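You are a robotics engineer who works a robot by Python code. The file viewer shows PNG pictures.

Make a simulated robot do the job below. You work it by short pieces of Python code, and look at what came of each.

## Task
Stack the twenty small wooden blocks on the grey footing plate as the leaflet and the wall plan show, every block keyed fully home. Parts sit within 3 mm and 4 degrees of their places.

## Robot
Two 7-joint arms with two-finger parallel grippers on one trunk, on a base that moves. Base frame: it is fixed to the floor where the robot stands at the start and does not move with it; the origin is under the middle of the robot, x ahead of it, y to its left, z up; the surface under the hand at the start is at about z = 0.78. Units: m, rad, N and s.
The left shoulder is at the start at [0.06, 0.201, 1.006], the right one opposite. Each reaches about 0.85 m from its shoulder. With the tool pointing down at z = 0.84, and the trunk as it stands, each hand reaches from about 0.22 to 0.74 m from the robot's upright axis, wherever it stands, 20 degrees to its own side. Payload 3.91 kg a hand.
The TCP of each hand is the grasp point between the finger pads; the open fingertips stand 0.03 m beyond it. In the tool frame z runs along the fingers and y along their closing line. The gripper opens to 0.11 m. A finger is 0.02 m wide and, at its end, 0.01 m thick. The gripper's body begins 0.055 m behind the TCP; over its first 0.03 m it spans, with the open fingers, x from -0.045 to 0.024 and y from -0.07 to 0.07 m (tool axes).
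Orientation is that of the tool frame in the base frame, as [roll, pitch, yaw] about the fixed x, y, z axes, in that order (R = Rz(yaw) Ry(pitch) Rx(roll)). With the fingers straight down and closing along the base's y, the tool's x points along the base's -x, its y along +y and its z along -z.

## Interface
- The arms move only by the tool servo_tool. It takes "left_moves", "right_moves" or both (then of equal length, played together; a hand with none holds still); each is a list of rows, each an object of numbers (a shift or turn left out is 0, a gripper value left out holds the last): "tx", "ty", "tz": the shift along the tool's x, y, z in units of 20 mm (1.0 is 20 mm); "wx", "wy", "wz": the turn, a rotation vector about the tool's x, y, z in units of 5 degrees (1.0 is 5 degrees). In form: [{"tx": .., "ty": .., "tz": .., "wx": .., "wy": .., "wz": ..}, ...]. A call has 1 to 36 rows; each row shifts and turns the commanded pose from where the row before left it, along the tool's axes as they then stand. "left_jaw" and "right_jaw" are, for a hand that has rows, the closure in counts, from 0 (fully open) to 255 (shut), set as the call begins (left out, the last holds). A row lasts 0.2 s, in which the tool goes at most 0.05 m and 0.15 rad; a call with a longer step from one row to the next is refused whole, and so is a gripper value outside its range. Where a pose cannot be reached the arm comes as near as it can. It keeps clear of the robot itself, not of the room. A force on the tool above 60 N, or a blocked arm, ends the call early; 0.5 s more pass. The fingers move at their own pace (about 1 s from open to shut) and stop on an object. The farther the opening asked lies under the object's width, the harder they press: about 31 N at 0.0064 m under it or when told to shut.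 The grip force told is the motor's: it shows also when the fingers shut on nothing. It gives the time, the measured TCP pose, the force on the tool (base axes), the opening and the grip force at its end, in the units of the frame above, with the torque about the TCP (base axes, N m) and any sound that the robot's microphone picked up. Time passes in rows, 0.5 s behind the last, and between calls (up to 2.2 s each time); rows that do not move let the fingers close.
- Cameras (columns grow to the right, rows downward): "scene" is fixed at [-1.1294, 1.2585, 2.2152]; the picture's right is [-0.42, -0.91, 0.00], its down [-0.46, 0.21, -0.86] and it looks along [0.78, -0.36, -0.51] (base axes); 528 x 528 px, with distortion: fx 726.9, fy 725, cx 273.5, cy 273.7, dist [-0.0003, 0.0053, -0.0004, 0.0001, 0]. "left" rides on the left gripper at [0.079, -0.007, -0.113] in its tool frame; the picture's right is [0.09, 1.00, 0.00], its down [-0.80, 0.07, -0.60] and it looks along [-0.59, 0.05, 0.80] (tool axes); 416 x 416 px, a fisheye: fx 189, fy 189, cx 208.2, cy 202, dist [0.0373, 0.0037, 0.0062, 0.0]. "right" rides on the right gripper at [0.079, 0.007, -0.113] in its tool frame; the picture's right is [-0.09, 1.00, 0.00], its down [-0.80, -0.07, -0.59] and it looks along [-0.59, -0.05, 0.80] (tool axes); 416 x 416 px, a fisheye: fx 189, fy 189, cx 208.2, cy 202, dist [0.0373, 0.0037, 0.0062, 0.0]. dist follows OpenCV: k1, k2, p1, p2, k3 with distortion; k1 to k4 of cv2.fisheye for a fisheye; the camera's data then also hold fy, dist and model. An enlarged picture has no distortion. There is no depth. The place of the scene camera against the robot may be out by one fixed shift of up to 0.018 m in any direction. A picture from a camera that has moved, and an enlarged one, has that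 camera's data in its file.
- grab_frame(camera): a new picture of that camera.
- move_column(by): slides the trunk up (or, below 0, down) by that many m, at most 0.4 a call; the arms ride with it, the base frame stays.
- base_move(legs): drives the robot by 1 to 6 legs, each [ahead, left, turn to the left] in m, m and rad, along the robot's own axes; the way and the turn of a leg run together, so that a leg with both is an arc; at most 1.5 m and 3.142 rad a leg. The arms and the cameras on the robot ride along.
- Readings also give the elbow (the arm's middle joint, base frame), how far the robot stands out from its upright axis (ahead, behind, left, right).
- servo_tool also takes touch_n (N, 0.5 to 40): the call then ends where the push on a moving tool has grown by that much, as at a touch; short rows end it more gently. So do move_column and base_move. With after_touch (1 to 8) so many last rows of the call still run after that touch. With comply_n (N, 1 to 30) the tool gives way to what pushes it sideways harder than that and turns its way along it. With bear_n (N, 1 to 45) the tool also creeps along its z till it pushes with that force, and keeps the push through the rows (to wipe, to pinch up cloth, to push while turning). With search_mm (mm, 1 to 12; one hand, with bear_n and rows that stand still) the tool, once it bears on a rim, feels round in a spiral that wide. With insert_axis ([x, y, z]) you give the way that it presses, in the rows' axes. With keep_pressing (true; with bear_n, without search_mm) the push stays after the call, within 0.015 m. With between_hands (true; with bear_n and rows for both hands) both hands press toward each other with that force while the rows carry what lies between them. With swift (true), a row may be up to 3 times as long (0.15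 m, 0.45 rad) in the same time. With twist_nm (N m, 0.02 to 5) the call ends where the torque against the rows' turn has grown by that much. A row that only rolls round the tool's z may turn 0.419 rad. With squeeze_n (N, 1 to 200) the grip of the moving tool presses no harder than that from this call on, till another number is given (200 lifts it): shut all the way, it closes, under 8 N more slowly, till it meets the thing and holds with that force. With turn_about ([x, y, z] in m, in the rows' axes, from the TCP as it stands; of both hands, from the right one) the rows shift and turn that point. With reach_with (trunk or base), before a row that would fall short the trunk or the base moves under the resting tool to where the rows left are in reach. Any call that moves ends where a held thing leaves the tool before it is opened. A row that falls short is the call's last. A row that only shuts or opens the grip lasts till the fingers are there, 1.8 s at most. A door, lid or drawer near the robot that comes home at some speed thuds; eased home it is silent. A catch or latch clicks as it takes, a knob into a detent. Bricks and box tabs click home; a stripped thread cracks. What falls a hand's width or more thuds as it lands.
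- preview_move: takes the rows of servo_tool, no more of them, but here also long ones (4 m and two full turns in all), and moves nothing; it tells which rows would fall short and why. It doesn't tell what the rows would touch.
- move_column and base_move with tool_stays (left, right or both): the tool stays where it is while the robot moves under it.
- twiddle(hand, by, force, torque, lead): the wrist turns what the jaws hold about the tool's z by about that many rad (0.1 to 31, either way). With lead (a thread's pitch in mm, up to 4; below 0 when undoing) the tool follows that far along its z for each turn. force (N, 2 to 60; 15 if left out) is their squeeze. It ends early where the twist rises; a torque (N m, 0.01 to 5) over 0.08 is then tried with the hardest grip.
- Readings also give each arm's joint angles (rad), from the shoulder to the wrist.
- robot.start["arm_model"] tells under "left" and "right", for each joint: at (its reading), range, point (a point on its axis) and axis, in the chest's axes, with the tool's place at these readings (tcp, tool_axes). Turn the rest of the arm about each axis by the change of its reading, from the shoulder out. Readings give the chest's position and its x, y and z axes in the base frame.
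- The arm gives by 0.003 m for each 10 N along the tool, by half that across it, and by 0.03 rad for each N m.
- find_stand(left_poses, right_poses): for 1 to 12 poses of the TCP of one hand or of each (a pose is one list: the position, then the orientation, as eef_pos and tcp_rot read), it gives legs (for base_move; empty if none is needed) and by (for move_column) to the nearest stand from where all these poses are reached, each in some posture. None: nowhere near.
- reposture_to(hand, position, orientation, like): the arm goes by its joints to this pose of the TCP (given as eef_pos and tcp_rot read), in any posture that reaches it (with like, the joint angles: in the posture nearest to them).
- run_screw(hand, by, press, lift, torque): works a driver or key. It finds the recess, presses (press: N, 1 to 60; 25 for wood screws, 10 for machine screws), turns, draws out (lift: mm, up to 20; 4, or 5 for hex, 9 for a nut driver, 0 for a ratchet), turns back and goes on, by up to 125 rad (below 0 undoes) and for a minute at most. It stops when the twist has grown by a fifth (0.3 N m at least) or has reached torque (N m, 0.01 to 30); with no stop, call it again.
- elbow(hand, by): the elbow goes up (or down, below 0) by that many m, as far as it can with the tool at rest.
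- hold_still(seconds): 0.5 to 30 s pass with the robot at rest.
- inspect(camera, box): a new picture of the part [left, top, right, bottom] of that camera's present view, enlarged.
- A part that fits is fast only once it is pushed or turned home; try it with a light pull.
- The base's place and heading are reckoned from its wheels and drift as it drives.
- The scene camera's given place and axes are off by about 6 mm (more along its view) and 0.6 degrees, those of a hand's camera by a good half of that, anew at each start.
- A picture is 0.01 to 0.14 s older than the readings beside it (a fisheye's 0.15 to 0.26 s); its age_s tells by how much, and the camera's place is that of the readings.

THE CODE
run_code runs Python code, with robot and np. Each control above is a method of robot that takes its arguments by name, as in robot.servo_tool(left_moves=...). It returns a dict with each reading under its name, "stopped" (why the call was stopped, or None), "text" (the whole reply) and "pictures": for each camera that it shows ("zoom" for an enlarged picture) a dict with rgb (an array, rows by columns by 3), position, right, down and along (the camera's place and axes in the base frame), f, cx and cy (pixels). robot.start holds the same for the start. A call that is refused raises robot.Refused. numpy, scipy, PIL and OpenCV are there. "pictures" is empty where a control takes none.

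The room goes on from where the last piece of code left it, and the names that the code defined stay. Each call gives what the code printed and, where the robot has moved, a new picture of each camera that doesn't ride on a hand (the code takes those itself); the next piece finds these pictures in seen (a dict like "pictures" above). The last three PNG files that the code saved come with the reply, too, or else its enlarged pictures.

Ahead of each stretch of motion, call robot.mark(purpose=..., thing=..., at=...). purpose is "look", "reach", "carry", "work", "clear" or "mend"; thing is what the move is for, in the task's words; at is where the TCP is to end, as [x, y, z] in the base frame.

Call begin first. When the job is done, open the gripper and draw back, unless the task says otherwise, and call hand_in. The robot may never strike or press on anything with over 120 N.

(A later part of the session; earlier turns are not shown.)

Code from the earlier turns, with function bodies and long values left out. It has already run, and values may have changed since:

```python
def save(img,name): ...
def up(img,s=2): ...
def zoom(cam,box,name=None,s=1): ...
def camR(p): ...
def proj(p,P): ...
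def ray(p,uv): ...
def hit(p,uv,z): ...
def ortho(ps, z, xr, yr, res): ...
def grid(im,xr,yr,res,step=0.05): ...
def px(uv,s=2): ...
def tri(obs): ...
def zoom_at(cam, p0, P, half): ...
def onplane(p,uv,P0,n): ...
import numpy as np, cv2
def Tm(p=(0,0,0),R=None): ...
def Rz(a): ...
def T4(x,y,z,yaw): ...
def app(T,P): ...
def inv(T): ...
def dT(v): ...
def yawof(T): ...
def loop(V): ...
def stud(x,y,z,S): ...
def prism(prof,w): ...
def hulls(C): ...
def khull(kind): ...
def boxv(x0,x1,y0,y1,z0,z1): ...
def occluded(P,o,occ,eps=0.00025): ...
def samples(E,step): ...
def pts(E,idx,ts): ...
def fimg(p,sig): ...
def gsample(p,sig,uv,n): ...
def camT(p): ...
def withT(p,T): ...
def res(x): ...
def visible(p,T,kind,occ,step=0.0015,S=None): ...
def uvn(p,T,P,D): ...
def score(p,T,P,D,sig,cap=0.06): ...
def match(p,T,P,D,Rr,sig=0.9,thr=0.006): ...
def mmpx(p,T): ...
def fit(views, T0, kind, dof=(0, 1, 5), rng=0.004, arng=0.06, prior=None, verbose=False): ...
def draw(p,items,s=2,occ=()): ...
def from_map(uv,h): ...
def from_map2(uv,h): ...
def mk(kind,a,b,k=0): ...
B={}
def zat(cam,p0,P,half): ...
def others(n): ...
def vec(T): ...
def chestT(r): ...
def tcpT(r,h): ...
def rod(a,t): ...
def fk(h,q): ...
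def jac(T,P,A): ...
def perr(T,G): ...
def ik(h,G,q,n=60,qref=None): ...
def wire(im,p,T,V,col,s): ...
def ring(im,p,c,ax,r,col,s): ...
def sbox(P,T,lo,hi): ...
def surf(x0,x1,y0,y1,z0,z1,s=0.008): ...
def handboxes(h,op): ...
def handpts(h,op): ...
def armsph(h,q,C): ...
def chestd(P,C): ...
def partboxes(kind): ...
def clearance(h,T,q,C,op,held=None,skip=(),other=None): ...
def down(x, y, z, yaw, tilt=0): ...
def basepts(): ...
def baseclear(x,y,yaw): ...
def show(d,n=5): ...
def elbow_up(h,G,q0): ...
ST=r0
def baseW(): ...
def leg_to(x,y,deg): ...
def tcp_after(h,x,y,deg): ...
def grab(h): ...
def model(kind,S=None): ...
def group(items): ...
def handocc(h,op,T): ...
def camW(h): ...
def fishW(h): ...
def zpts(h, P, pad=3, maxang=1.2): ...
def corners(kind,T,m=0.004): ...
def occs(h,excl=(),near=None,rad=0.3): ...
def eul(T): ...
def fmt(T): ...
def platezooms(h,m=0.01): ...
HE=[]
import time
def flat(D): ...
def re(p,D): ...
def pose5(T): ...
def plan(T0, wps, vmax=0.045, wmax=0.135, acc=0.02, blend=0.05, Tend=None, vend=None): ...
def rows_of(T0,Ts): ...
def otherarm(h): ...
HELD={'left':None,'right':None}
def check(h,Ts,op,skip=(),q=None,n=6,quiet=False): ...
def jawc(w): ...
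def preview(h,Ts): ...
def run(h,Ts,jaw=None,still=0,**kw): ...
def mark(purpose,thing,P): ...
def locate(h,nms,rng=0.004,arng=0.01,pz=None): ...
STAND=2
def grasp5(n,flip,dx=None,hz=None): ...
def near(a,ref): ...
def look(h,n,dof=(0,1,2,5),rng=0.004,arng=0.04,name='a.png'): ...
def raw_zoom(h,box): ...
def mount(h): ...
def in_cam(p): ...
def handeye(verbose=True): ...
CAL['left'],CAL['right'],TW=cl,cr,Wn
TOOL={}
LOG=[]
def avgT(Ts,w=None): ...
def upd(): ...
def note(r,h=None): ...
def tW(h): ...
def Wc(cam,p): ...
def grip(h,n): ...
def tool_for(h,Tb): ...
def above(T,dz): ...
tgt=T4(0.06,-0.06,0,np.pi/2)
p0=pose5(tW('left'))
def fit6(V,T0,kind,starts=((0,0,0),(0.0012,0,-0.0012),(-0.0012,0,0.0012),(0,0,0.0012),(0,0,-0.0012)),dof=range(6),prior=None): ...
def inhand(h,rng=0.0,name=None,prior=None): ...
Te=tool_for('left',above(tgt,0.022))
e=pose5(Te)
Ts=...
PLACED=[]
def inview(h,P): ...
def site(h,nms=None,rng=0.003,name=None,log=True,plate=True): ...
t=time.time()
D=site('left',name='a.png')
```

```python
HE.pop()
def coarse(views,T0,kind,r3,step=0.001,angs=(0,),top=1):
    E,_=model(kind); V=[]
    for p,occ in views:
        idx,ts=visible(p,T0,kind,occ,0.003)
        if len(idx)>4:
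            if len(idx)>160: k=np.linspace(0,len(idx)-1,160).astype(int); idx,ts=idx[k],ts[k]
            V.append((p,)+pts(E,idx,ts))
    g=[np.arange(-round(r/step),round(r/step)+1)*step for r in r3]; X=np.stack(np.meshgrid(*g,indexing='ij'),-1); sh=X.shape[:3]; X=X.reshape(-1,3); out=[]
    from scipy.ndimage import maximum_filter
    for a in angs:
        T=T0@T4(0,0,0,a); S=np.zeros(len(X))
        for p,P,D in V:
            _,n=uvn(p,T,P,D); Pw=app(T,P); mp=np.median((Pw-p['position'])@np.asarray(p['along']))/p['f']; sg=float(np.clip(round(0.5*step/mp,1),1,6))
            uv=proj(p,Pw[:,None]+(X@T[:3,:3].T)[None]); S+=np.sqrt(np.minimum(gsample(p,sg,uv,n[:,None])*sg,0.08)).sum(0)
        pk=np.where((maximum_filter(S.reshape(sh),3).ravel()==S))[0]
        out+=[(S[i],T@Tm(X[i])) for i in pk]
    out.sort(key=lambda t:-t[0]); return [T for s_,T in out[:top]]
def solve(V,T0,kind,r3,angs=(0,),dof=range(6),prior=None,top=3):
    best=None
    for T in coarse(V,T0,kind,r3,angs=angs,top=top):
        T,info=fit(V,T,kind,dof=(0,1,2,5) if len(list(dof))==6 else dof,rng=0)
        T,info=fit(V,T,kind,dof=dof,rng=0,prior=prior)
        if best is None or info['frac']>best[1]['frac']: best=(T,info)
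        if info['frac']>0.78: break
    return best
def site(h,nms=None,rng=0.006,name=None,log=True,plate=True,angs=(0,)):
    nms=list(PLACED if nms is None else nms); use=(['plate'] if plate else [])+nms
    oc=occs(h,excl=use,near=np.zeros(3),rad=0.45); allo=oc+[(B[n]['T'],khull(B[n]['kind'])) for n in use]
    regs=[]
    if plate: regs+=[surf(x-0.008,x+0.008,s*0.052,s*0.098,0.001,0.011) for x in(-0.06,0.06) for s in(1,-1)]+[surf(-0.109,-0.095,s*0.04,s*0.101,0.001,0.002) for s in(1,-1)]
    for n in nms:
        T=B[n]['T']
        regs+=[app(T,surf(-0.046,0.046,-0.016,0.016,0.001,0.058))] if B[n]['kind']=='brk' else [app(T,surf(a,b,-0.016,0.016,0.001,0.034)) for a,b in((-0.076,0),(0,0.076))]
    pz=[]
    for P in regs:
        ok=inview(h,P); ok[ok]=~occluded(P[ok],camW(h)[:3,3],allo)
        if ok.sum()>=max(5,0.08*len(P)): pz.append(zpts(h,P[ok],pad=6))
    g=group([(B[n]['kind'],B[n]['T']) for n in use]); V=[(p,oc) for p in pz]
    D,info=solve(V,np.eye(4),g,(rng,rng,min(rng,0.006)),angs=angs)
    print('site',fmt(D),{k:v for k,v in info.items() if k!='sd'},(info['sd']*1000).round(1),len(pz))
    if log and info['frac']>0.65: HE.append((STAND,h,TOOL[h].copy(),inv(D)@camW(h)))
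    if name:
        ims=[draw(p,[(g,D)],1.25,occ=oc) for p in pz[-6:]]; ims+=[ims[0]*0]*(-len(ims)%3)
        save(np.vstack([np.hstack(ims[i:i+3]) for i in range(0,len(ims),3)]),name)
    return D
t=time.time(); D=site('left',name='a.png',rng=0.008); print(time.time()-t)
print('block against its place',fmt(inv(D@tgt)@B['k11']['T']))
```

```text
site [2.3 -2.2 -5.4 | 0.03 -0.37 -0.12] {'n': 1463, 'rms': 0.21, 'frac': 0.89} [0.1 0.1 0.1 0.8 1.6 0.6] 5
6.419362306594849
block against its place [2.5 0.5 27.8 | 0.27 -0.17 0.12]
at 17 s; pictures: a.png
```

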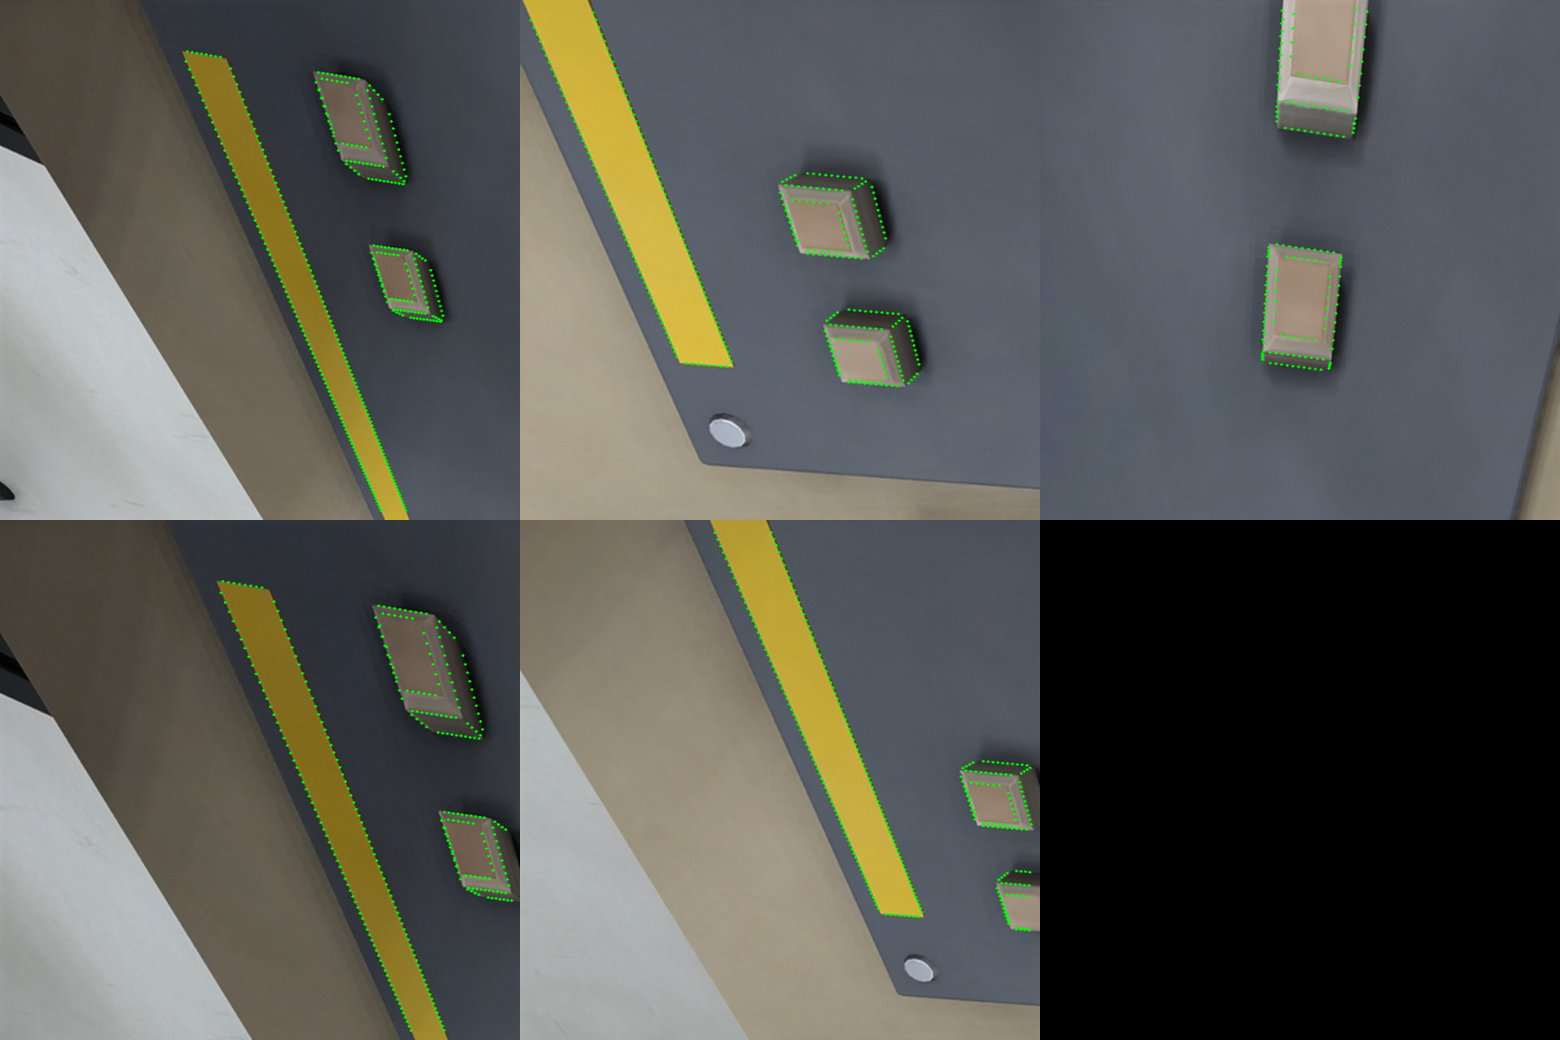

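```python
def descend_path(h,Tb,z_from,z_to,first=3,step=0.004):
    T0=tW(h); T1=tool_for(h,Tb@Tm((0,0,z_from))); v=vec(inv(T0)@T1)
    Ts=[T0@dT(np.r_[v[:2]*min(1,f*1.5),v[2]*f,v[3:]*min(1,f*1.5)]) for f in np.arange(1,first+1)/first]
    n=max(1,int(np.ceil((z_from-z_to)/step)))
    return Ts+[tool_for(h,Tb@Tm((0,0,z))) for z in np.linspace(z_from,z_to,n+1)[1:]]
Ts=descend_path('left',D@tgt,0.013,0.0,step=0.003)
r=run('left',Ts,touch_n=6)
print(r['text'])
G=inhand('left'); D=site('left',rng=0.008)
print('block against its place',fmt(inv(D@tgt)@B['k11']['T']))
```

```text
t=19.0 stop=stopped in row 8 (left hand): the force on the tool changed by as much as was asked; the commanded pose now lies on the row's line, as far along as the tool got ["left joints allow a turn about the tool's z of: [3.491, -4.887]", "stopped in row 8 (left hand): the force on the tool changed by as much as was asked; the commanded pose now lies on the row's line, as far along as the tool got"] W=[ 0.061  -0.0661  0.0554] yaw=90.1 F=[ 0.  -0.2 -0.3] M=[-0.02  0.07  0.01] w=0.0285 g=31
   off by [-0.7 0.4 4.3 | -0.13 -0.04 0.16] q [-0.06  0.82 -0.26  2.12 -0.75  0.24  0.01] chest z 1.139
t: 19.0
left_eef_pos: [0.5734, 0.3274, 0.852]
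left_tcp_rot: [3.137, 0.004, 1.862]
left_wrist_force: [0.1, -0.2, -0.3]
left_moment: [-0.04, 0.06, 0.01]
left_grip_width: 0.0285
left_gripper_force: 31.2
left_joint angles: [-0.065, 0.819, -0.26, 2.115, -0.747, 0.237, 0.007]
left_elbow: [0.5471, 0.3995, 1.3623]
right_eef_pos: [0.5051, 0.1256, 1.251]
right_tcp_rot: [-3.14, -0.001, 2.472]
right_wrist_force: [-0.9, 0.4, -0.4]
right_moment: [-0.02, 0.01, 0.04]
right_grip_width: 0.1101
right_gripper_force: 0.1
right_joint angles: [-0.651, 0.607, 0.084, 1.145, -0.309, 1.628, 0.744]
right_elbow: [0.1937, 0.1054, 1.4389]
left joints allow a turn about the tool's z of: [3.491, -4.887]
trunk travel left (down, up): [-0.583, 0.007]
robot x, y, heading: [0.1415, 0.3816, -0.668]
stands out: [0.498, 0.287, 0.324, 0.298]
chest position: [0.1447, 0.3816, 1.1391]
chest axes: [[0.7836, -0.6212, -0.002], [0.6212, 0.7836, -0.0005], [0.0019, -0.0009, 1.0]]
stopped in row 8 (left hand): the force on the tool changed by as much as was asked; the commanded pose now lies on the row's line, as far along as the tool got
in hand k11 [3.8 0.1 -55.4 | -0.10 -0.10 -0.07] {'n': 366, 'rms': 0.2, 'frac': 0.89} [0.2 0.2 0.2 4.8 2.7 2.3]
site [1.2 -2.4 -0.7 | 0.03 -0.43 -0.08] {'n': 1234, 'rms': 0.21, 'frac': 0.88} [0.1 0.1 0.1 0.7 1.3 0.6] 5
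block against its place [0.5 -0.3 -0.4 | 0.05 0.12 0.13]
at 19 s; pictures: scene, 199_zoom.png, 200_zoom.png, 201_zoom.png
```

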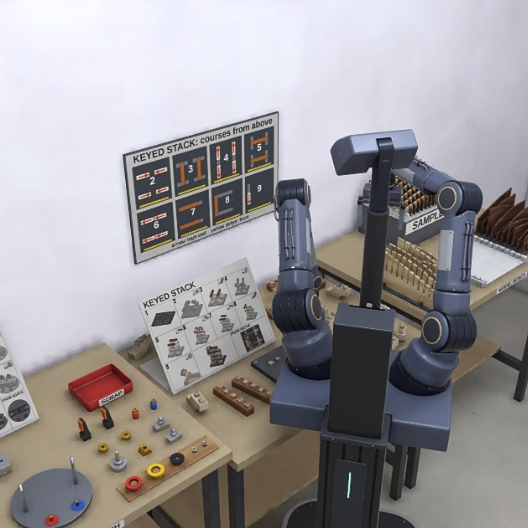

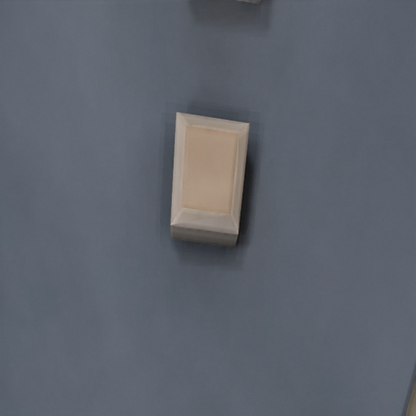

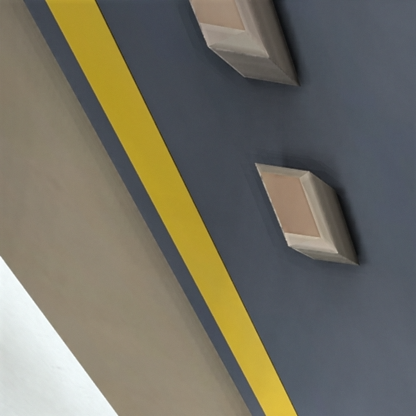

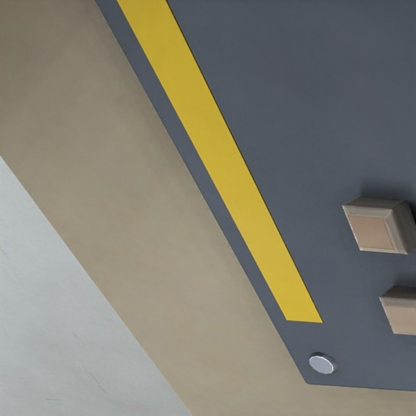

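```python
for t_,h,a,b,c in LOG:
    if h=='left': print(round(t_,1),fmt(inv(TW)@a),'cam-tcp',(b[:3,3]-a[:3,3])*1000,'fk-tcp',(c[:3,3]-a[:3,3])*1000)
mark('work','press the wooden bracket home',tW('left')[:3,3])
r=note(robot.servo_tool(left_moves=[{'tz':0.1}]*3+[{'tx':0.0}]*2,touch_n=18),'left')
G=inhand('left'); D=site('left',rng=0.005,log=False)
print('block against its place',fmt(inv(D@tgt)@B['k11']['T']))
```

```text
10.0 [393.9 0.6 97.4 | 179.79 0.11 88.33] cam-tcp [ 0.6283 -0.3643 -0.8696] fk-tcp [ 0.1431 -0.3836  0.2516]
11.5 [396.7 4.0 37.2 | 179.97 0.17 88.85] cam-tcp [ 1.8861  0.3114 -1.4058] fk-tcp [ 0.4899 -0.1455 -0.3782]
12.4 [396.0 2.7 35.8 | -179.97 0.17 88.85] cam-tcp [ 0.6721 -0.1611 -0.8594] fk-tcp [0.6267 0.169  2.0631]
16.8 [61.7 -64.4 79.0 | -179.91 -0.11 90.05] cam-tcp [-0.8276  1.1112 -1.6179] fk-tcp [-1.6806  0.6109  2.3985]
19.0 [61.0 -66.1 55.4 | 179.74 0.23 90.11] cam-tcp [ 0.1313  1.1036 -1.444 ] fk-tcp [-0.7421  0.0938  1.8041]
t=20.5 stop=stopped in row 5 (left hand): the force on the tool changed by as much as was asked; the commanded pose now lies on the row's line, as far along as the tool got ["left joints allow a turn about the tool's z of: [3.491, -4.887]", "stopped in row 5 (left hand): the force on the tool changed by as much as was asked; the commanded pose now lies on the row's line, as far along as the tool got"] W=[ 0.061  -0.0661  0.0554] yaw=90.1 F=[-0.3 -0.5 -0.8] M=[ 0.    0.01 -0.02] w=0.0285 g=32
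in hand k11 [3.8 0.1 -55.4 | -0.00 -0.09 -0.07] {'n': 365, 'rms': 0.21, 'frac': 0.9} [0.2 0.2 0.2 4.9 2.7 2.3]
site [1.2 -2.4 -0.7 | 0.03 -0.43 -0.11] {'n': 1233, 'rms': 0.22, 'frac': 0.88} [0.1 0.1 0.1 0.7 1.3 0.6] 5
block against its place [0.5 -0.3 -0.5 | 0.14 0.13 0.16]
at 20 s; pictures: scene, 209_zoom.png, 210_zoom.png, 211_zoom.png
```

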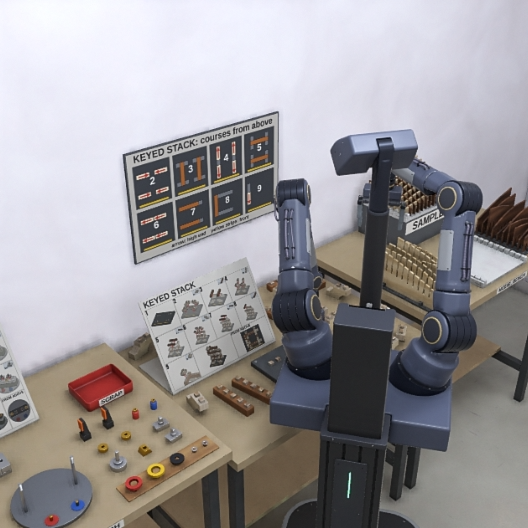

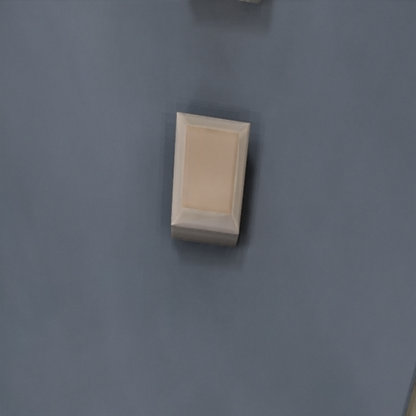

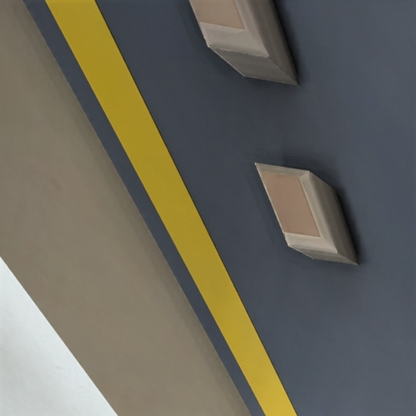

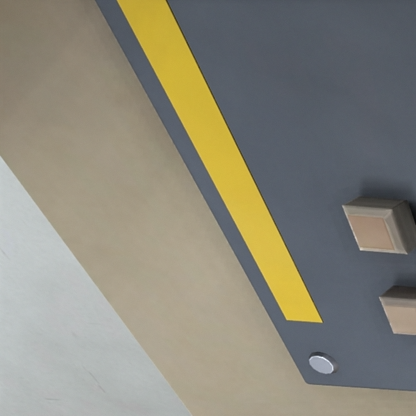

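```python
mark('work','light pull on the wooden bracket',tW('left')[:3,3])
r=note(robot.servo_tool(left_moves=[{'tz':-0.05}]*3+[{'tx':0.0}]*2,touch_n=4),'left')
G=inhand('left'); D=site('left',rng=0.005,log=False)
print('block against its place',fmt(inv(D@tgt)@B['k11']['T']))
save(np.zeros((8,8,3)),'a.png')
```

```text
t=22.0 stop=None ["left joints allow a turn about the tool's z of: [3.491, -4.887]"] W=[ 0.0602 -0.0651  0.0592] yaw=90.1 F=[-0.6 -0.7 -0.1] M=[-0.04  0.03  0.  ] w=0.0285 g=31
in hand k11 [3.8 0.1 -55.4 | -0.02 -0.10 -0.09] {'n': 366, 'rms': 0.22, 'frac': 0.89} [0.2 0.2 0.2 4.9 2.7 2.3]
site [0.8 -2.3 0.7 | 0.04 -0.32 -0.11] {'n': 1267, 'rms': 0.21, 'frac': 0.88} [0.1 0.1 0.1 0.7 1.3 0.6] 5
block against its place [0.5 -0.3 2.0 | 0.08 0.22 0.12]
at 22 s; pictures: scene, a.png
```

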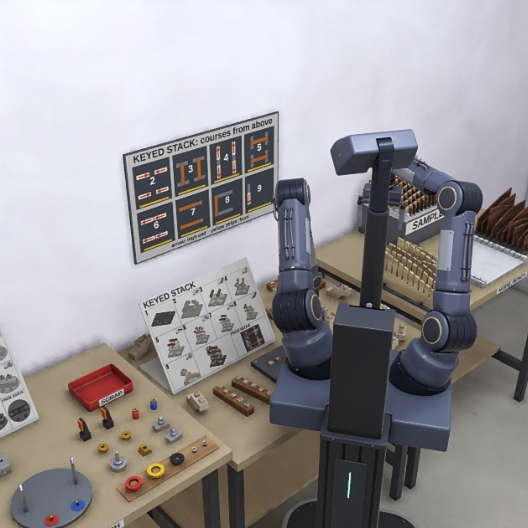

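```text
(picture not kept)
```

```python
mark('work','press the wooden bracket home again',tool_for('left',D@tgt)[:3,3])
Tb=D@tgt
Ts=[tool_for('left',Tb@Tm((0,0,z))) for z in (0.007,0.013,0.013,0.009,0.005,0.001,-0.003,-0.007,-0.011,-0.014)]
r=run('left',Ts,still=2,touch_n=35)
G=inhand('left'); D=site('left',rng=0.005,log=False)
print('block against its place',fmt(inv(D@tgt)@B['k11']['T']))
save(np.zeros((8,8,3)),'a.png')
```

```text
t=24.8 stop=stopped in row 11 (left hand): the force on the tool changed by as much as was asked; the commanded pose now lies on the row's line, as far along as the tool got ["left joints allow a turn about the tool's z of: [3.491, -4.887]", "stopped in row 11 (left hand): the force on the tool changed by as much as was asked; the commanded pose now lies on the row's line, as far along as the tool got"] W=[ 0.0601 -0.0666  0.0548] yaw=90.0 F=[-2.  -0.2  2.3] M=[-0.03  0.03  0.03] w=0.0289 g=31
   off by [0.4 -0.6 11.6 | 0.24 -0.02 0.02] q [-0.06  0.83 -0.26  2.11 -0.74  0.24  0.  ] chest z 1.139
in hand k11 [3.8 0.4 -54.2 | 0.53 0.11 -0.14] {'n': 367, 'rms': 0.23, 'frac': 0.88} [0.2 0.2 0.2 5.  2.7 2.4]
site [0.7 -2.5 -0.3 | 0.11 -0.56 -0.14] {'n': 1232, 'rms': 0.22, 'frac': 0.88} [0.1 0.1 0.1 0.7 1.3 0.6] 5
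block against its place [-0.1 -0.3 -0.4 | 0.77 0.03 -0.00]
at 25 s; pictures: scene, a.png
```

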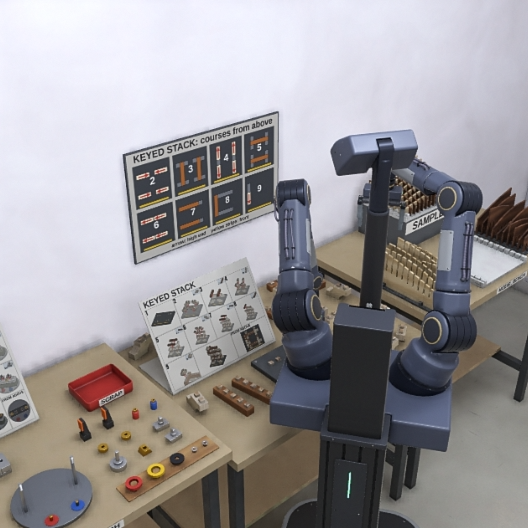

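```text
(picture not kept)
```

```python
mark('work','light pull on the wooden bracket',tW('left')[:3,3])
r=note(robot.servo_tool(left_moves=[{'tz':-0.04}]*3+[{'tx':0.0}]*3,touch_n=5),'left')
G=inhand('left'); D=site('left',rng=0.005,log=False)
print('block against its place',fmt(inv(D@tgt)@B['k11']['T']))
save(np.zeros((8,8,3)),'a.png')
```

```text
t=26.2 stop=None ["left joints allow a turn about the tool's z of: [3.491, -4.887]"] W=[ 0.0607 -0.0665  0.0555] yaw=90.0 F=[-0.3 -0.5 -0.7] M=[-0.05  0.02 -0.01] w=0.0289 g=31
in hand k11 [3.8 0.4 -54.1 | 0.54 0.10 -0.14] {'n': 369, 'rms': 0.24, 'frac': 0.9} [0.2 0.2 0.2 4.8 2.7 2.3]
site [0.7 -3.0 -0.6 | 0.18 -0.43 -0.07] {'n': 1235, 'rms': 0.21, 'frac': 0.88} [0.1 0.1 0.1 0.7 1.2 0.6] 5
block against its place [0.3 -0.4 1.4 | 0.61 0.10 -0.01]
at 26 s; pictures: scene, a.png
```

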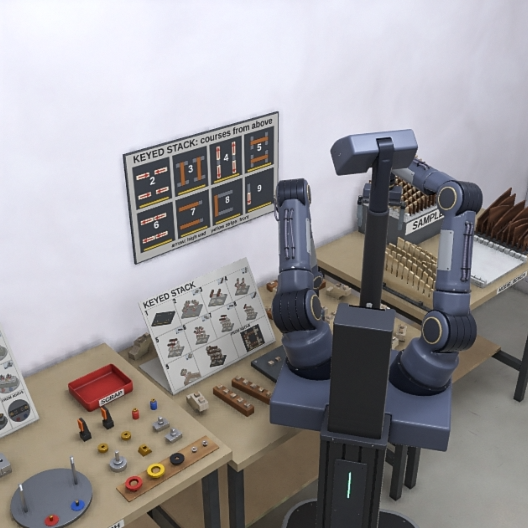

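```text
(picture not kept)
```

```python
def note(r,h=None):
    global ST
    ST=r; upd()
    ex=[l[:110] for l in r['text'].split('\n') if not any(l.startswith(k) for k in('t:','left_','right_','trunk travel','robot x','stands out','chest ','left joints','right joints'))]
    s='t=%.1f %s'%(r['t'],ex)
    if h:
        T=tW(h); s+=' W=%s yaw=%.1f F=%s M=%s w=%.4f g=%.0f'%(T[:3,3],np.degrees(yawof(T)),(TW[:3,:3].T@np.array(r[h+'_wrist_force'])).round(1),(TW[:3,:3].T@np.array(r[h+'_moment'])).round(2),r[h+'_grip_width'],r[h+'_gripper_force'])
    print(s); return r
def nopic(): save(np.zeros((4,4,3)),'a.png')
def release(h,tgt,thing,w=0.05,name='a.png'):
    n=HELD[h][0]; mark('clear',thing,tW(h)[:3,3]+[0,0,0.06])
    note(robot.servo_tool(**{h+'_moves':[{'tx':0.0}],h+'_jaw':jawc(w)}),h)
    B[n]['T']=tW(h)@HELD[h][1]; HELD[h]=None
    D=site(h,rng=0.005)
    kind=B[n]['kind']; T0=D@tgt
    ps=[zpts(h,corners(kind,T0,0.004))] if kind=='brk' else [zpts(h,app(T0,boxv(a,b,-0.02,0.02,0,0.034))) for a,b in((-0.08,0),(0,0.08))]
    oc=handocc(h,ST[h+'_grip_width'],tW(h)); T,info=solve([(p,oc) for p in ps],T0,kind,(0.002,0.002,0.003))
    e=inv(T0)@T; print('SEATED',n,fmt(e),{k:v for k,v in info.items() if k!='sd'})
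    if name: save(np.hstack([draw(p,[(kind,T)],1.5,occ=oc) for p in ps]),name)
    B[n]['T']=tgt@T4(e[0,3],e[1,3],0,yawof(e)); B[n]['tgt']=tgt; B[n]['err']=e; PLACED.append(n); return e
mark('carry','wooden bracket, course 2 back right',tool_for('left',D@tgt)[:3,3])
Ts=[tool_for('left',D@tgt@Tm((0,0,z))) for z in (0.0,-0.0015,-0.003)]
r=run('left',Ts,still=1,touch_n=5)
e=release('left',tgt,'wooden bracket, course 2 back right')
g=grasp5('k13',False,hz=0.024); p0=pose5(tW('left')); print(g)
Ts=plan(tW('left'),[(p0[0],p0[1],0.14,p0[3],0,0.04),(0.24,0.13,0.335,np.radians(84),0,0.06),(0.386,g[1],0.335,np.radians(84),0,0.06),(0.39,g[1],0.15,g[3],0),(g[0],g[1],0.095,g[3],0)])
w,q,e=check('left',Ts,0.05); check('left',plan(Ts[-1],[g]),0.05,q=q); print(preview('left',Ts)['text'])
```

```text
t=27.4 ['stopped in row 4 (left hand): the force on the tool changed by as much as was asked; the commanded pose now li'] W=[ 0.0607 -0.067   0.0538] yaw=90.0 F=[-0.8  0.5 -1.1] M=[ 0.01  0.03 -0.04] w=0.0289 g=31
   off by [0.5 0.1 3.0 | -0.18 0.16 -0.03] q [-0.09  0.83 -0.28  2.12 -0.75  0.23  0.02] chest z 1.139
t=28.4 [] W=[ 0.061  -0.0668  0.0542] yaw=90.0 F=[ 0.4  0.2 -0.3] M=[ 0.    0.01 -0.01] w=0.0499 g=0
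site [0.7 -3.0 -0.4 | 0.00 -0.32 -0.09] {'n': 1226, 'rms': 0.22, 'frac': 0.88} [0.1 0.1 0.1 0.7 1.3 0.6] 5
SEATED k11 [0.3 -0.2 -0.3 | 0.42 0.03 0.05] {'n': 421, 'rms': 0.21, 'frac': 0.87}
[0.3979 0.2199 0.0362 1.3162 0.    ]
check rows=21 ikerr=0.0000 lim=0.50 q=[ 0.91  0.79 -0.21  1.19 -0.03  0.87 -1.89] :: tip-/k11 9, body/leaflet 14, body/wall 15, body/board 17, tip-/k13 27, wrist/board 30
check rows=4 ikerr=0.0000 lim=1.11 q=[ 0.94  0.92 -0.2   1.15 -0.02  0.78 -1.9 ] :: tip-/k13 10, body/wall 15, fore/leaflet 20, tip-/foot 24, tip+/table 24, wrist/board 30
every row is in reach
at 28 s; pictures: scene, a.png
```

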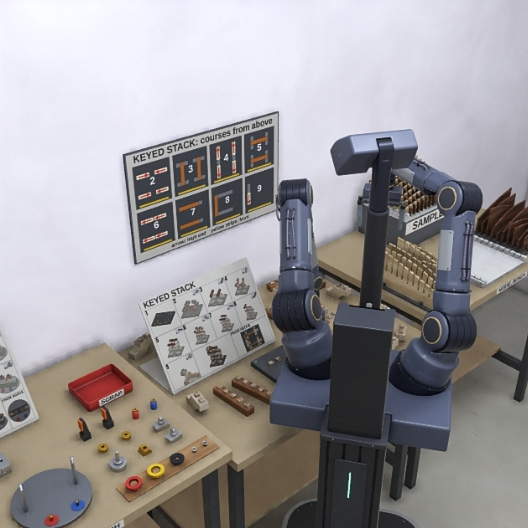

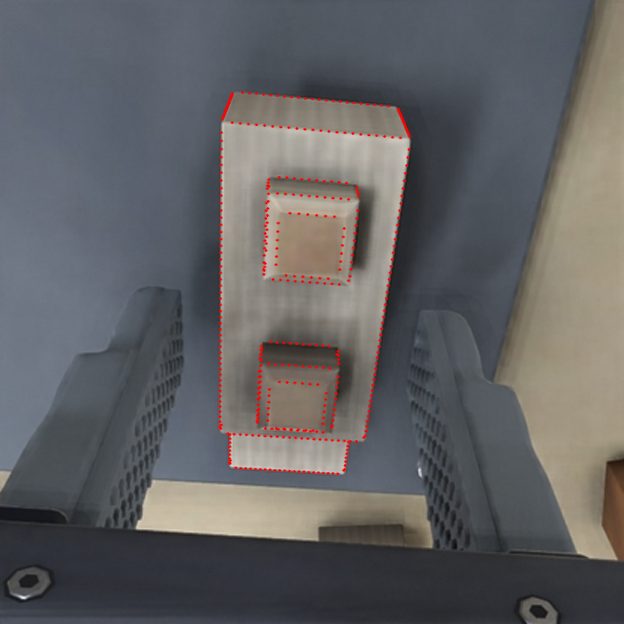

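```python
def look(h,n,name=None,r3=(0.006,0.006,0.005),angs=(-0.03,0,0.03)):
    b=B[n]; kind=b['kind']
    ps=[zpts(h,corners(kind,b['T'],0.008))] if kind=='brk' else [zpts(h,app(b['T'],boxv(a,c,-0.024,0.024,0,0.034))) for a,c in((-0.085,0),(0,0.085))]
    oc=occs(h,excl=(n,),near=b['T'][:3,3],rad=0.2)
    T,info=solve([(p,oc) for p in ps],b['T'],kind,r3,angs=angs,dof=(0,1,2,5))
    print(n,'map',fmt(b['T']),'seen',fmt(T),{k:v for k,v in info.items() if k!='sd'})
    if name: save(np.hstack([draw(p,[(kind,T)],1.5,occ=oc) for p in ps]),name)
    assert info['frac']>0.65,'poor fit'
    return T
def take(h,n,flip,op,dx=None,hz=None,dy=0.0,dyaw=0.0,skip=()):
    T=look(h,n); Dv=T@inv(B[n]['T'])
    g=grasp5(n,flip,dx,hz); g[3]=near(g[3],pose5(tW(h))[3]); gm=g.copy(); gm[:3]+=B[n]['T'][:3,1]*dy; gm[3]+=dyaw
    # tool pose in the map's terms, by the picture
    TOOL[h]=TW@inv(Tm(T[:3,3]-B[n]['T'][:3,3]))@tW(h); B[n]['T']=Tm(B[n]['T'][:3,3],T[:3,:3])
    g=grasp5(n,flip,dx,hz); g[3]=near(g[3],pose5(tW(h))[3])+dyaw; g[:3]+=B[n]['T'][:3,1]*dy
    Ts=plan(tW(h),[g],acc=0.016); w,q,e=check(h,Ts,op,skip=skip)
    assert min(v for k,v in w.items() if k[1]!='table')>0.0015 and e<1e-3,'too close'
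    run(h,Ts); G=inv(Ts[-1])@B[n]['T']
    if dy or dyaw: G=inv(down(*grasp5(n,flip,dx,hz)))@B[n]['T']
    r=note(robot.servo_tool(**{h+'_moves':[{'tx':0.0}],h+'_jaw':255}),h); HELD[h]=(n,G)
    assert 0.026<r[h+'_grip_width']<0.031,'bad grip'
    return inhand(h,rng=0.004)
def inhand(h,rng=0.0,name=None):
    n,G=HELD[h]; kind=B[n]['kind']; T0=tW(h)@G
    if kind=='brk': ps=[zpts(h,corners(kind,T0,0.004))]
    else: ps=[zpts(h,app(T0,boxv(a,b,-0.02,0.02,0,0.034))) for a,b in((-0.08,0),(0,0.08))]
    oc=handocc(h,0.0293,tW(h)); V=[(p,oc) for p in ps]
    T,info=solve(V,T0,kind,(rng,0.001,rng)) if rng else fit6(V,T0,kind)
    G=inv(tW(h))@T; HELD[h]=(n,G); B[n]['T']=T
    print('in hand',n,fmt(Tm(R=np.diag([1.,-1,-1]))@G),{k:v for k,v in info.items() if k!='sd'},(info['sd']*1000).round(1))
    if name: save(np.hstack([draw(p,[(kind,T)],1.5,occ=oc) for p in ps]),name)
    return G
mark('reach','wooden bracket behind the leaflet',g)
run('left',Ts)
G=take('left','k13',False,0.05,hz=0.024)
tgt=T4(-0.06,-0.06,0,np.pi/2); Te=tool_for('left',above(tgt,0.022)); e=pose5(Te); p0=pose5(tW('left'))
Ts=plan(tW('left'),[(0.392,p0[1],0.12,p0[3],0,0.03),(0.388,p0[1],0.345,np.radians(85),0,0.05),(0.22,0.11,0.345,e[3],0,0.07),(e[0],e[1],0.17,e[3],0,0.06),e],Tend=Te)
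w,q,er=check('left',Ts,0.03,skip=('table','foot'),n=9); print(preview('left',Ts)['text']); print(preview('left',Ts+[tool_for('left',above(tgt,-0.003))])['text'])
save(up(grab('left')['rgb'],2),'a.png')
```

```text
t=33.6 [] W=[0.3966 0.2199 0.0966] yaw=75.4 F=[ 0.9 -0.1  0.1] M=[-0.02 -0.02  0.03] w=0.0499 g=0
   off by [-1.4 -0.1 1.6 | 0.07 -0.05 0.03] q [ 0.9   0.77 -0.22  1.21 -0.02  0.86 -1.9 ] chest z 1.139
k13 map [399.0 223.8 -17.8 | 0.00 0.00 75.41] seen [396.8 220.8 -17.6 | 0.00 0.00 75.51] {'n': 449, 'rms': 0.31, 'frac': 0.83}
check rows=4 ikerr=0.0000 lim=1.10 q=[ 0.94  0.91 -0.21  1.15 -0.01  0.78 -1.9 ] :: tip+/k13 10, body/wall 14, tip-/k13 19, fore/leaflet 21, tip-/foot 24, tip+/table 24
t=34.8 [] W=[0.3968 0.2168 0.0356] yaw=75.5 F=[-1.1 -0.1 -0.8] M=[0.03 0.   0.01] w=0.0499 g=0
   off by [-1.1 -3.1 -0.6 | 0.10 -0.05 -0.04] q [ 0.93  0.9  -0.21  1.17 -0.02  0.77 -1.89] chest z 1.139
t=35.9 [] W=[0.3971 0.217  0.0358] yaw=75.5 F=[ 1.1  0.8 -0.4] M=[-0.04  0.01 -0.06] w=0.0289 g=30
in hand k13 [4.9 -0.0 -53.6 | -0.24 -0.07 -0.02] {'n': 361, 'rms': 0.25, 'frac': 0.81} [0.2 0.3 0.3 5.2 3.1 2.5]
check rows=24 ikerr=0.0000 lim=0.30 q=[-0.41  0.85 -0.22  2.32 -1.15  0.19  0.8 ] :: held/keys 12, body/board 15, body/leaflet 15, body/wall 16, held/plate 22, fore/leaflet 29, wrist/board 32, held/k10 38, held/leaflet 45
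every row is in reach
every row is in reach
at 36 s; pictures: scene, a.png
```

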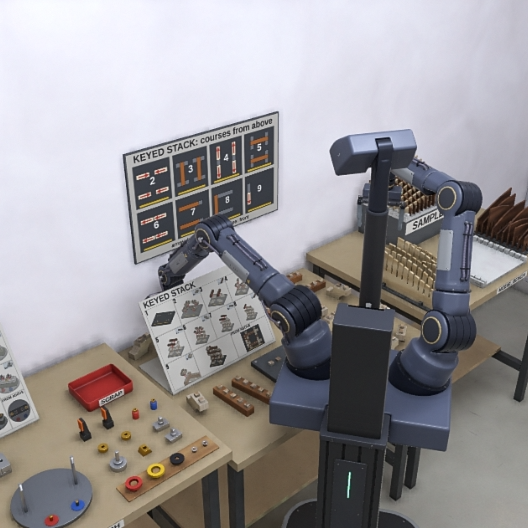

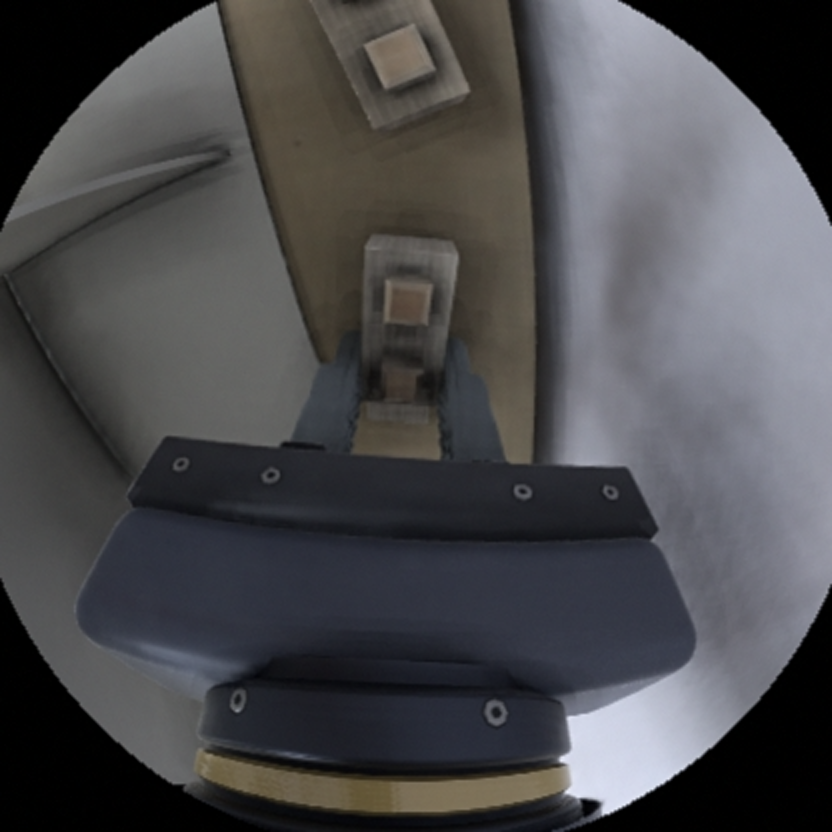

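```python
def measure(h,tgt,rng=0.007,nms=None,plate=True,name=None):
    inhand(h); D=site(h,nms=nms,rng=rng,plate=plate,name=name); e=inv(D@tgt)@B[HELD[h][0]]['T']; print('against its place',fmt(e)); return D,e
def level(D,about):
    # keep the measured place at 'about', but only its turn about the upright
    return Tm(app(D,about)-Rz(yawof(D))@about,Rz(yawof(D)))
def lower(h,tgt,D,touch=6,over=0.004):
    Ts=descend_path(h,D@tgt,0.013,-over,step=0.0035)
    return run(h,Ts,still=1,touch_n=touch)
thing='wooden bracket, course 2 front right'
mark('carry',thing,tool_for('left',tgt)[:3,3])
run('left',Ts)
D,e=measure('left',tgt,name='a.png')
```

```text
t=42.1 [] W=[-0.0603 -0.0657  0.0731] yaw=89.8 F=[ 0.5  0.3 -1.3] M=[-0.01  0.   -0.01] w=0.0289 g=31
   off by [-0.5 -0.9 -2.6 | -0.00 -0.33 -0.21] q [-0.45  0.86 -0.26  2.33 -1.15  0.15  0.8 ] chest z 1.139
in hand k13 [4.8 -0.0 -53.7 | -0.28 -0.10 -0.04] {'n': 371, 'rms': 0.22, 'frac': 0.91} [0.2 0.2 0.2 5.  2.8 2.3]
site [1.0 -2.8 -0.7 | 0.03 -0.32 -0.06] {'n': 1255, 'rms': 0.27, 'frac': 0.89} [0.  0.  0.1 1.1 1.4 0.4] 5
against its place [1.9 0.9 20.4 | -0.05 -0.00 -0.16]
at 42 s; pictures: scene, a.png
```

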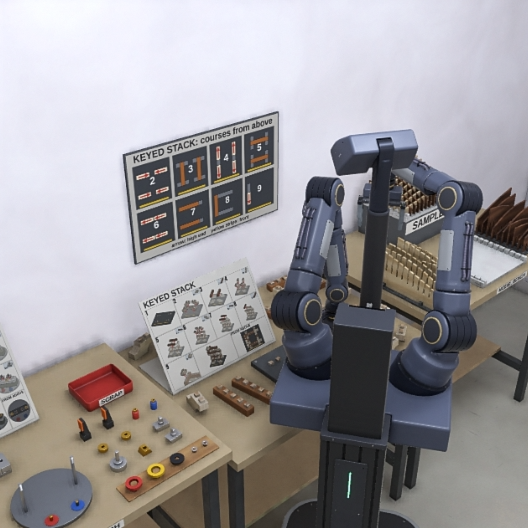

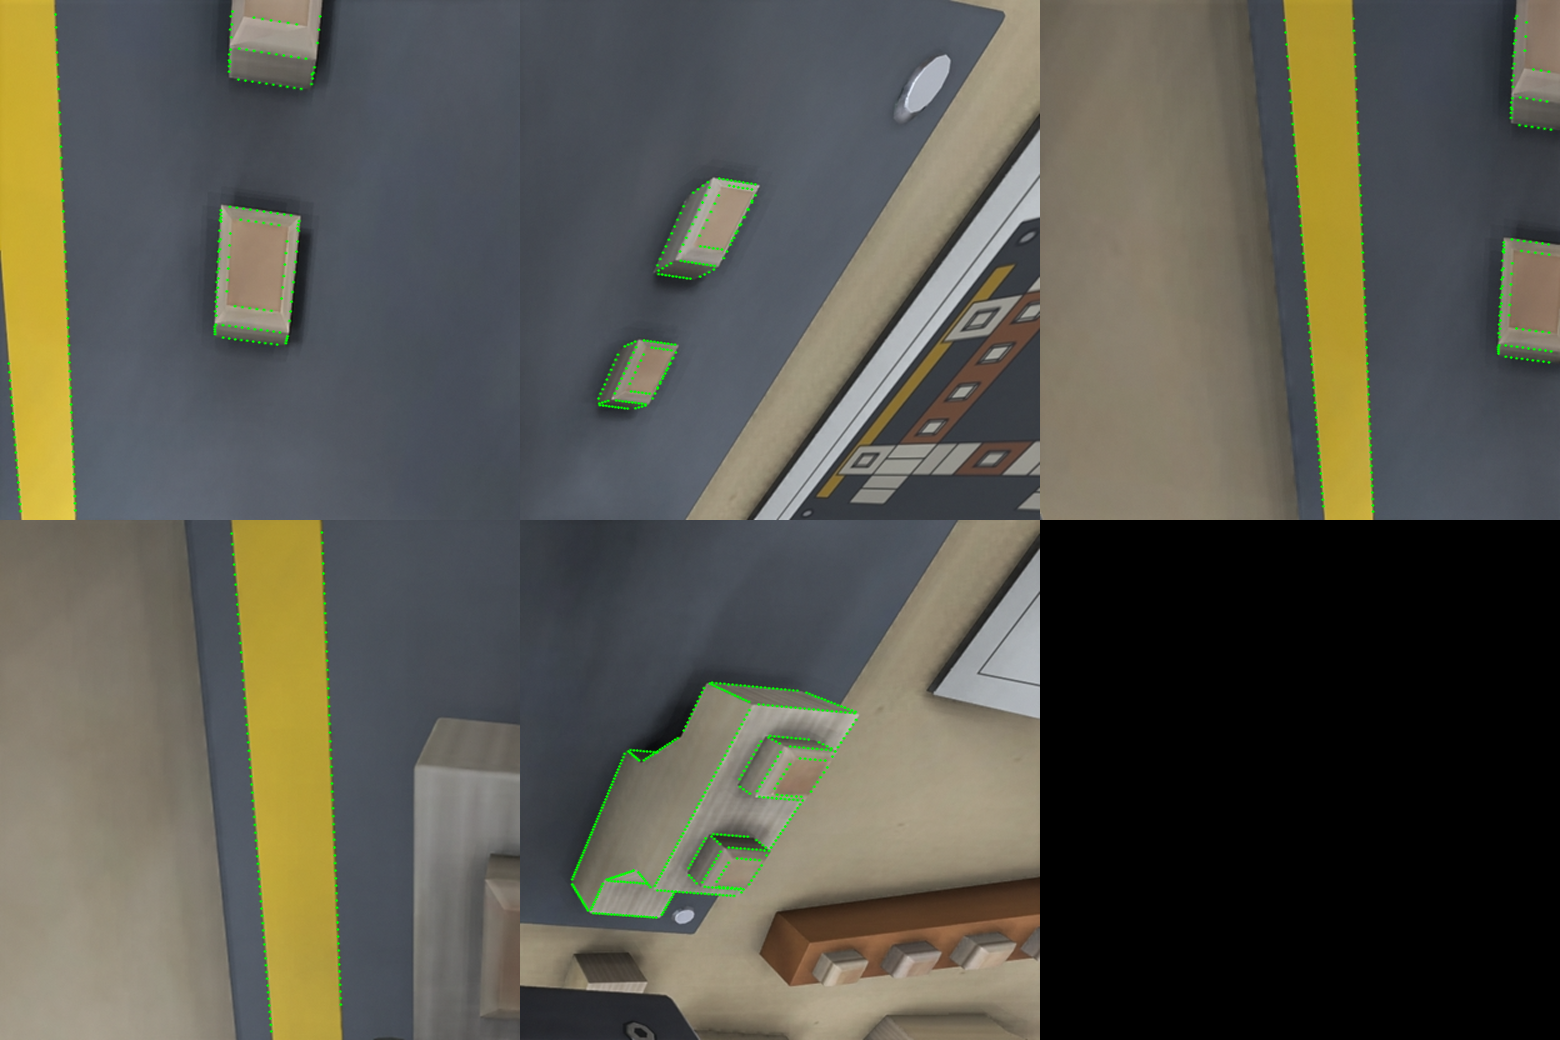

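```python
def release(h,tgt,thing,w=0.05,name='a.png',nms=None,plate=True):
    n=HELD[h][0]; mark('clear',thing,tW(h)[:3,3]+[0,0,0.06])
    note(robot.servo_tool(**{h+'_moves':[{'tx':0.0}],h+'_jaw':jawc(w)}),h)
    B[n]['T']=tW(h)@HELD[h][1]; HELD[h]=None
    D=site(h,rng=0.006,nms=nms,plate=plate)
    kind=B[n]['kind']; T0=D@tgt
    ps=[zpts(h,corners(kind,T0,0.004))] if kind=='brk' else [zpts(h,app(T0,boxv(a,b,-0.02,0.02,0,0.034))) for a,b in((-0.08,0),(0,0.08))]
    oc=handocc(h,ST[h+'_grip_width'],tW(h)); T,info=solve([(p,oc) for p in ps],T0,kind,(0.002,0.002,0.003))
    e=inv(T0)@T; print('SEATED',n,fmt(e),{k:v for k,v in info.items() if k!='sd'})
    if name: save(np.hstack([draw(p,[(kind,T)],1.5,occ=oc) for p in ps]),name)
    B[n]['T']=tgt@T4(e[0,3],e[1,3],0,yawof(e)); B[n]['tgt']=tgt; B[n]['err']=e; PLACED.append(n)
    TOOL[h]=TW@Tm((inv(D)@tW(h))[:3,3],tW(h)[:3,:3]); return e
def seat(h,tgt,D,thing,touch=6,nms=None,plate=True,w=0.05):
    r=lower(h,tgt,D,touch); D,e=measure(h,tgt,rng=0.005,nms=nms,plate=plate)
    if e[2,3]<0.0009 and np.abs(e[:2,3]).max()<0.0016 and np.abs(eul(e)).max()<1.5: release(h,tgt,thing,nms=nms,plate=plate,w=w); return True,D
    print('NOT HOME'); save(up(grab(h)['rgb'],2.5),'a.png'); return False,D
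ok,D=seat('left',tgt,D,thing)
g=grasp5('k10',True,hz=0.024); p0=pose5(tW('left')); print(g)
Ts=plan(tW('left'),[(p0[0],p0[1],0.16,p0[3],0,0.04),(0.22,0.2,0.335,np.radians(94),0,0.07),(0.388,g[1],0.335,np.radians(94),0,0.06),(0.392,g[1],0.15,np.radians(96),0),(0.403,g[1],0.095,np.radians(99),0)])
w,q,e=check('left',Ts,0.055,n=8); g2=g.copy(); g2[0]-=0.004; g2[3]=np.radians(99); check('left',plan(Ts[-1],[g2]),0.055,q=q,n=8); print(preview('left',Ts)['text'])
```

```text
t=44.3 ['stopped in row 8 (left hand): the force on the tool changed by as much as was asked; the commanded pose now li'] W=[-0.0603 -0.0677  0.0537] yaw=90.3 F=[-0.5  0.8 -0.7] M=[0.02 0.01 0.03] w=0.0289 g=31
   off by [-1.2 -0.1 5.1 | -0.00 -0.05 0.33] q [-0.53  0.96 -0.37  2.3  -1.17  0.04  0.86] chest z 1.139
in hand k13 [4.8 -0.0 -53.6 | -0.22 -0.09 -0.04] {'n': 371, 'rms': 0.25, 'frac': 0.9} [0.2 0.2 0.2 5.  2.8 2.4]
site [-0.3 -2.8 -0.3 | -0.02 -0.35 -0.05] {'n': 1099, 'rms': 0.29, 'frac': 0.88} [0.  0.  0.1 1.1 1.5 0.4] 5
against its place [-0.2 -0.1 0.8 | 0.05 -0.04 0.32]
t=45.0 [] W=[-0.0584 -0.0678  0.0525] yaw=90.3 F=[-0.1  0.7  0.1] M=[-0.02  0.02 -0.01] w=0.0498 g=0
site [1.0 -3.5 -1.2 | -0.04 -0.40 -0.02] {'n': 1088, 'rms': 0.28, 'frac': 0.87} [0.  0.  0.1 1.1 1.4 0.5] 5
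SEATED k13 [0.1 -0.1 0.4 | 0.37 -0.00 0.27] {'n': 409, 'rms': 0.26, 'frac': 0.9}
[0.4072 0.356  0.0362 1.8087 0.    ]
check rows=24 ikerr=0.0000 lim=0.26 q=[ 1.09  0.87 -0.38  0.98  0.23  0.99 -1.85] :: body/wall 8, tip-/k13 12, body/board 16, body/leaflet 23, tip+/k10 26, wrist/board 28, tip-/keys 34, fin-/leaflet 34
check rows=4 ikerr=0.0000 lim=0.90 q=[ 1.12  0.99 -0.36  0.93  0.26  0.92 -1.85] :: body/wall 7, tip+/k10 8, fore/leaflet 18, tip+/table 24, tip-/foot 25, wrist/board 28, cam/lbench 41
every row is in reach
at 45 s; pictures: scene, a.png
```

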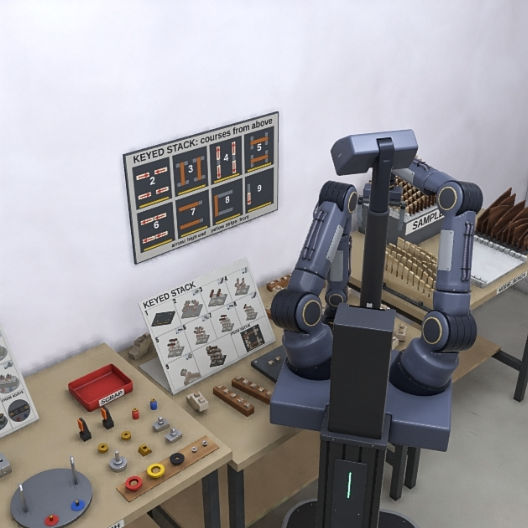

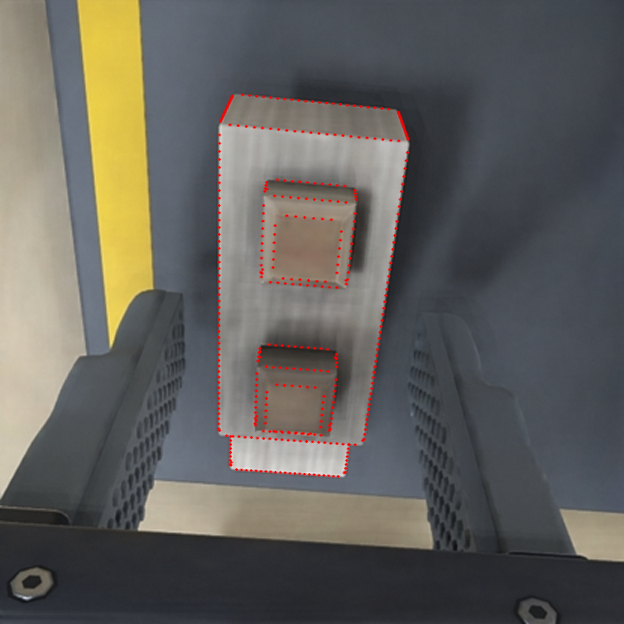

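```python
Ts=plan(tW('left'),[(p0[0],p0[1],0.16,p0[3],0,0.04),(0.22,0.2,0.335,np.radians(94),0,0.07),(0.388,g[1],0.335,np.radians(94),0,0.06),(0.392,g[1],0.15,np.radians(96),0),(0.401,g[1],0.095,np.radians(98),0)])
w,q,e=check('left',Ts,0.056)
mark('reach','wooden bracket behind the leaflet',g)
run('left',Ts,jaw=jawc(0.056))
save(up(grab('left')['rgb'],2),'a.png')
T=look('left','k10',name='b.png')
```

```text
check rows=24 ikerr=0.0000 lim=0.26 q=[ 1.1   0.86 -0.38  1.    0.23  0.99 -1.87] :: body/wall 10, tip-/k13 12, body/board 16, body/leaflet 23, tip+/k10 26, wrist/board 30
t=50.9 [] W=[0.402  0.3521 0.0944] yaw=97.8 F=[-0.4  0.4 -0.4] M=[-0.03  0.02  0.03] w=0.0557 g=0
   off by [1.0 -3.9 -0.6 | 0.10 0.25 -0.16] q [ 1.07  0.85 -0.41  1.02  0.26  0.98 -1.88] chest z 1.137
k10 map [408.2 352.2 -17.8 | 0.00 0.00 -76.37] seen [408.5 349.5 -17.5 | 0.00 0.00 -76.56] {'n': 498, 'rms': 0.27, 'frac': 0.89}
at 51 s; pictures: scene, a.png, b.png
```

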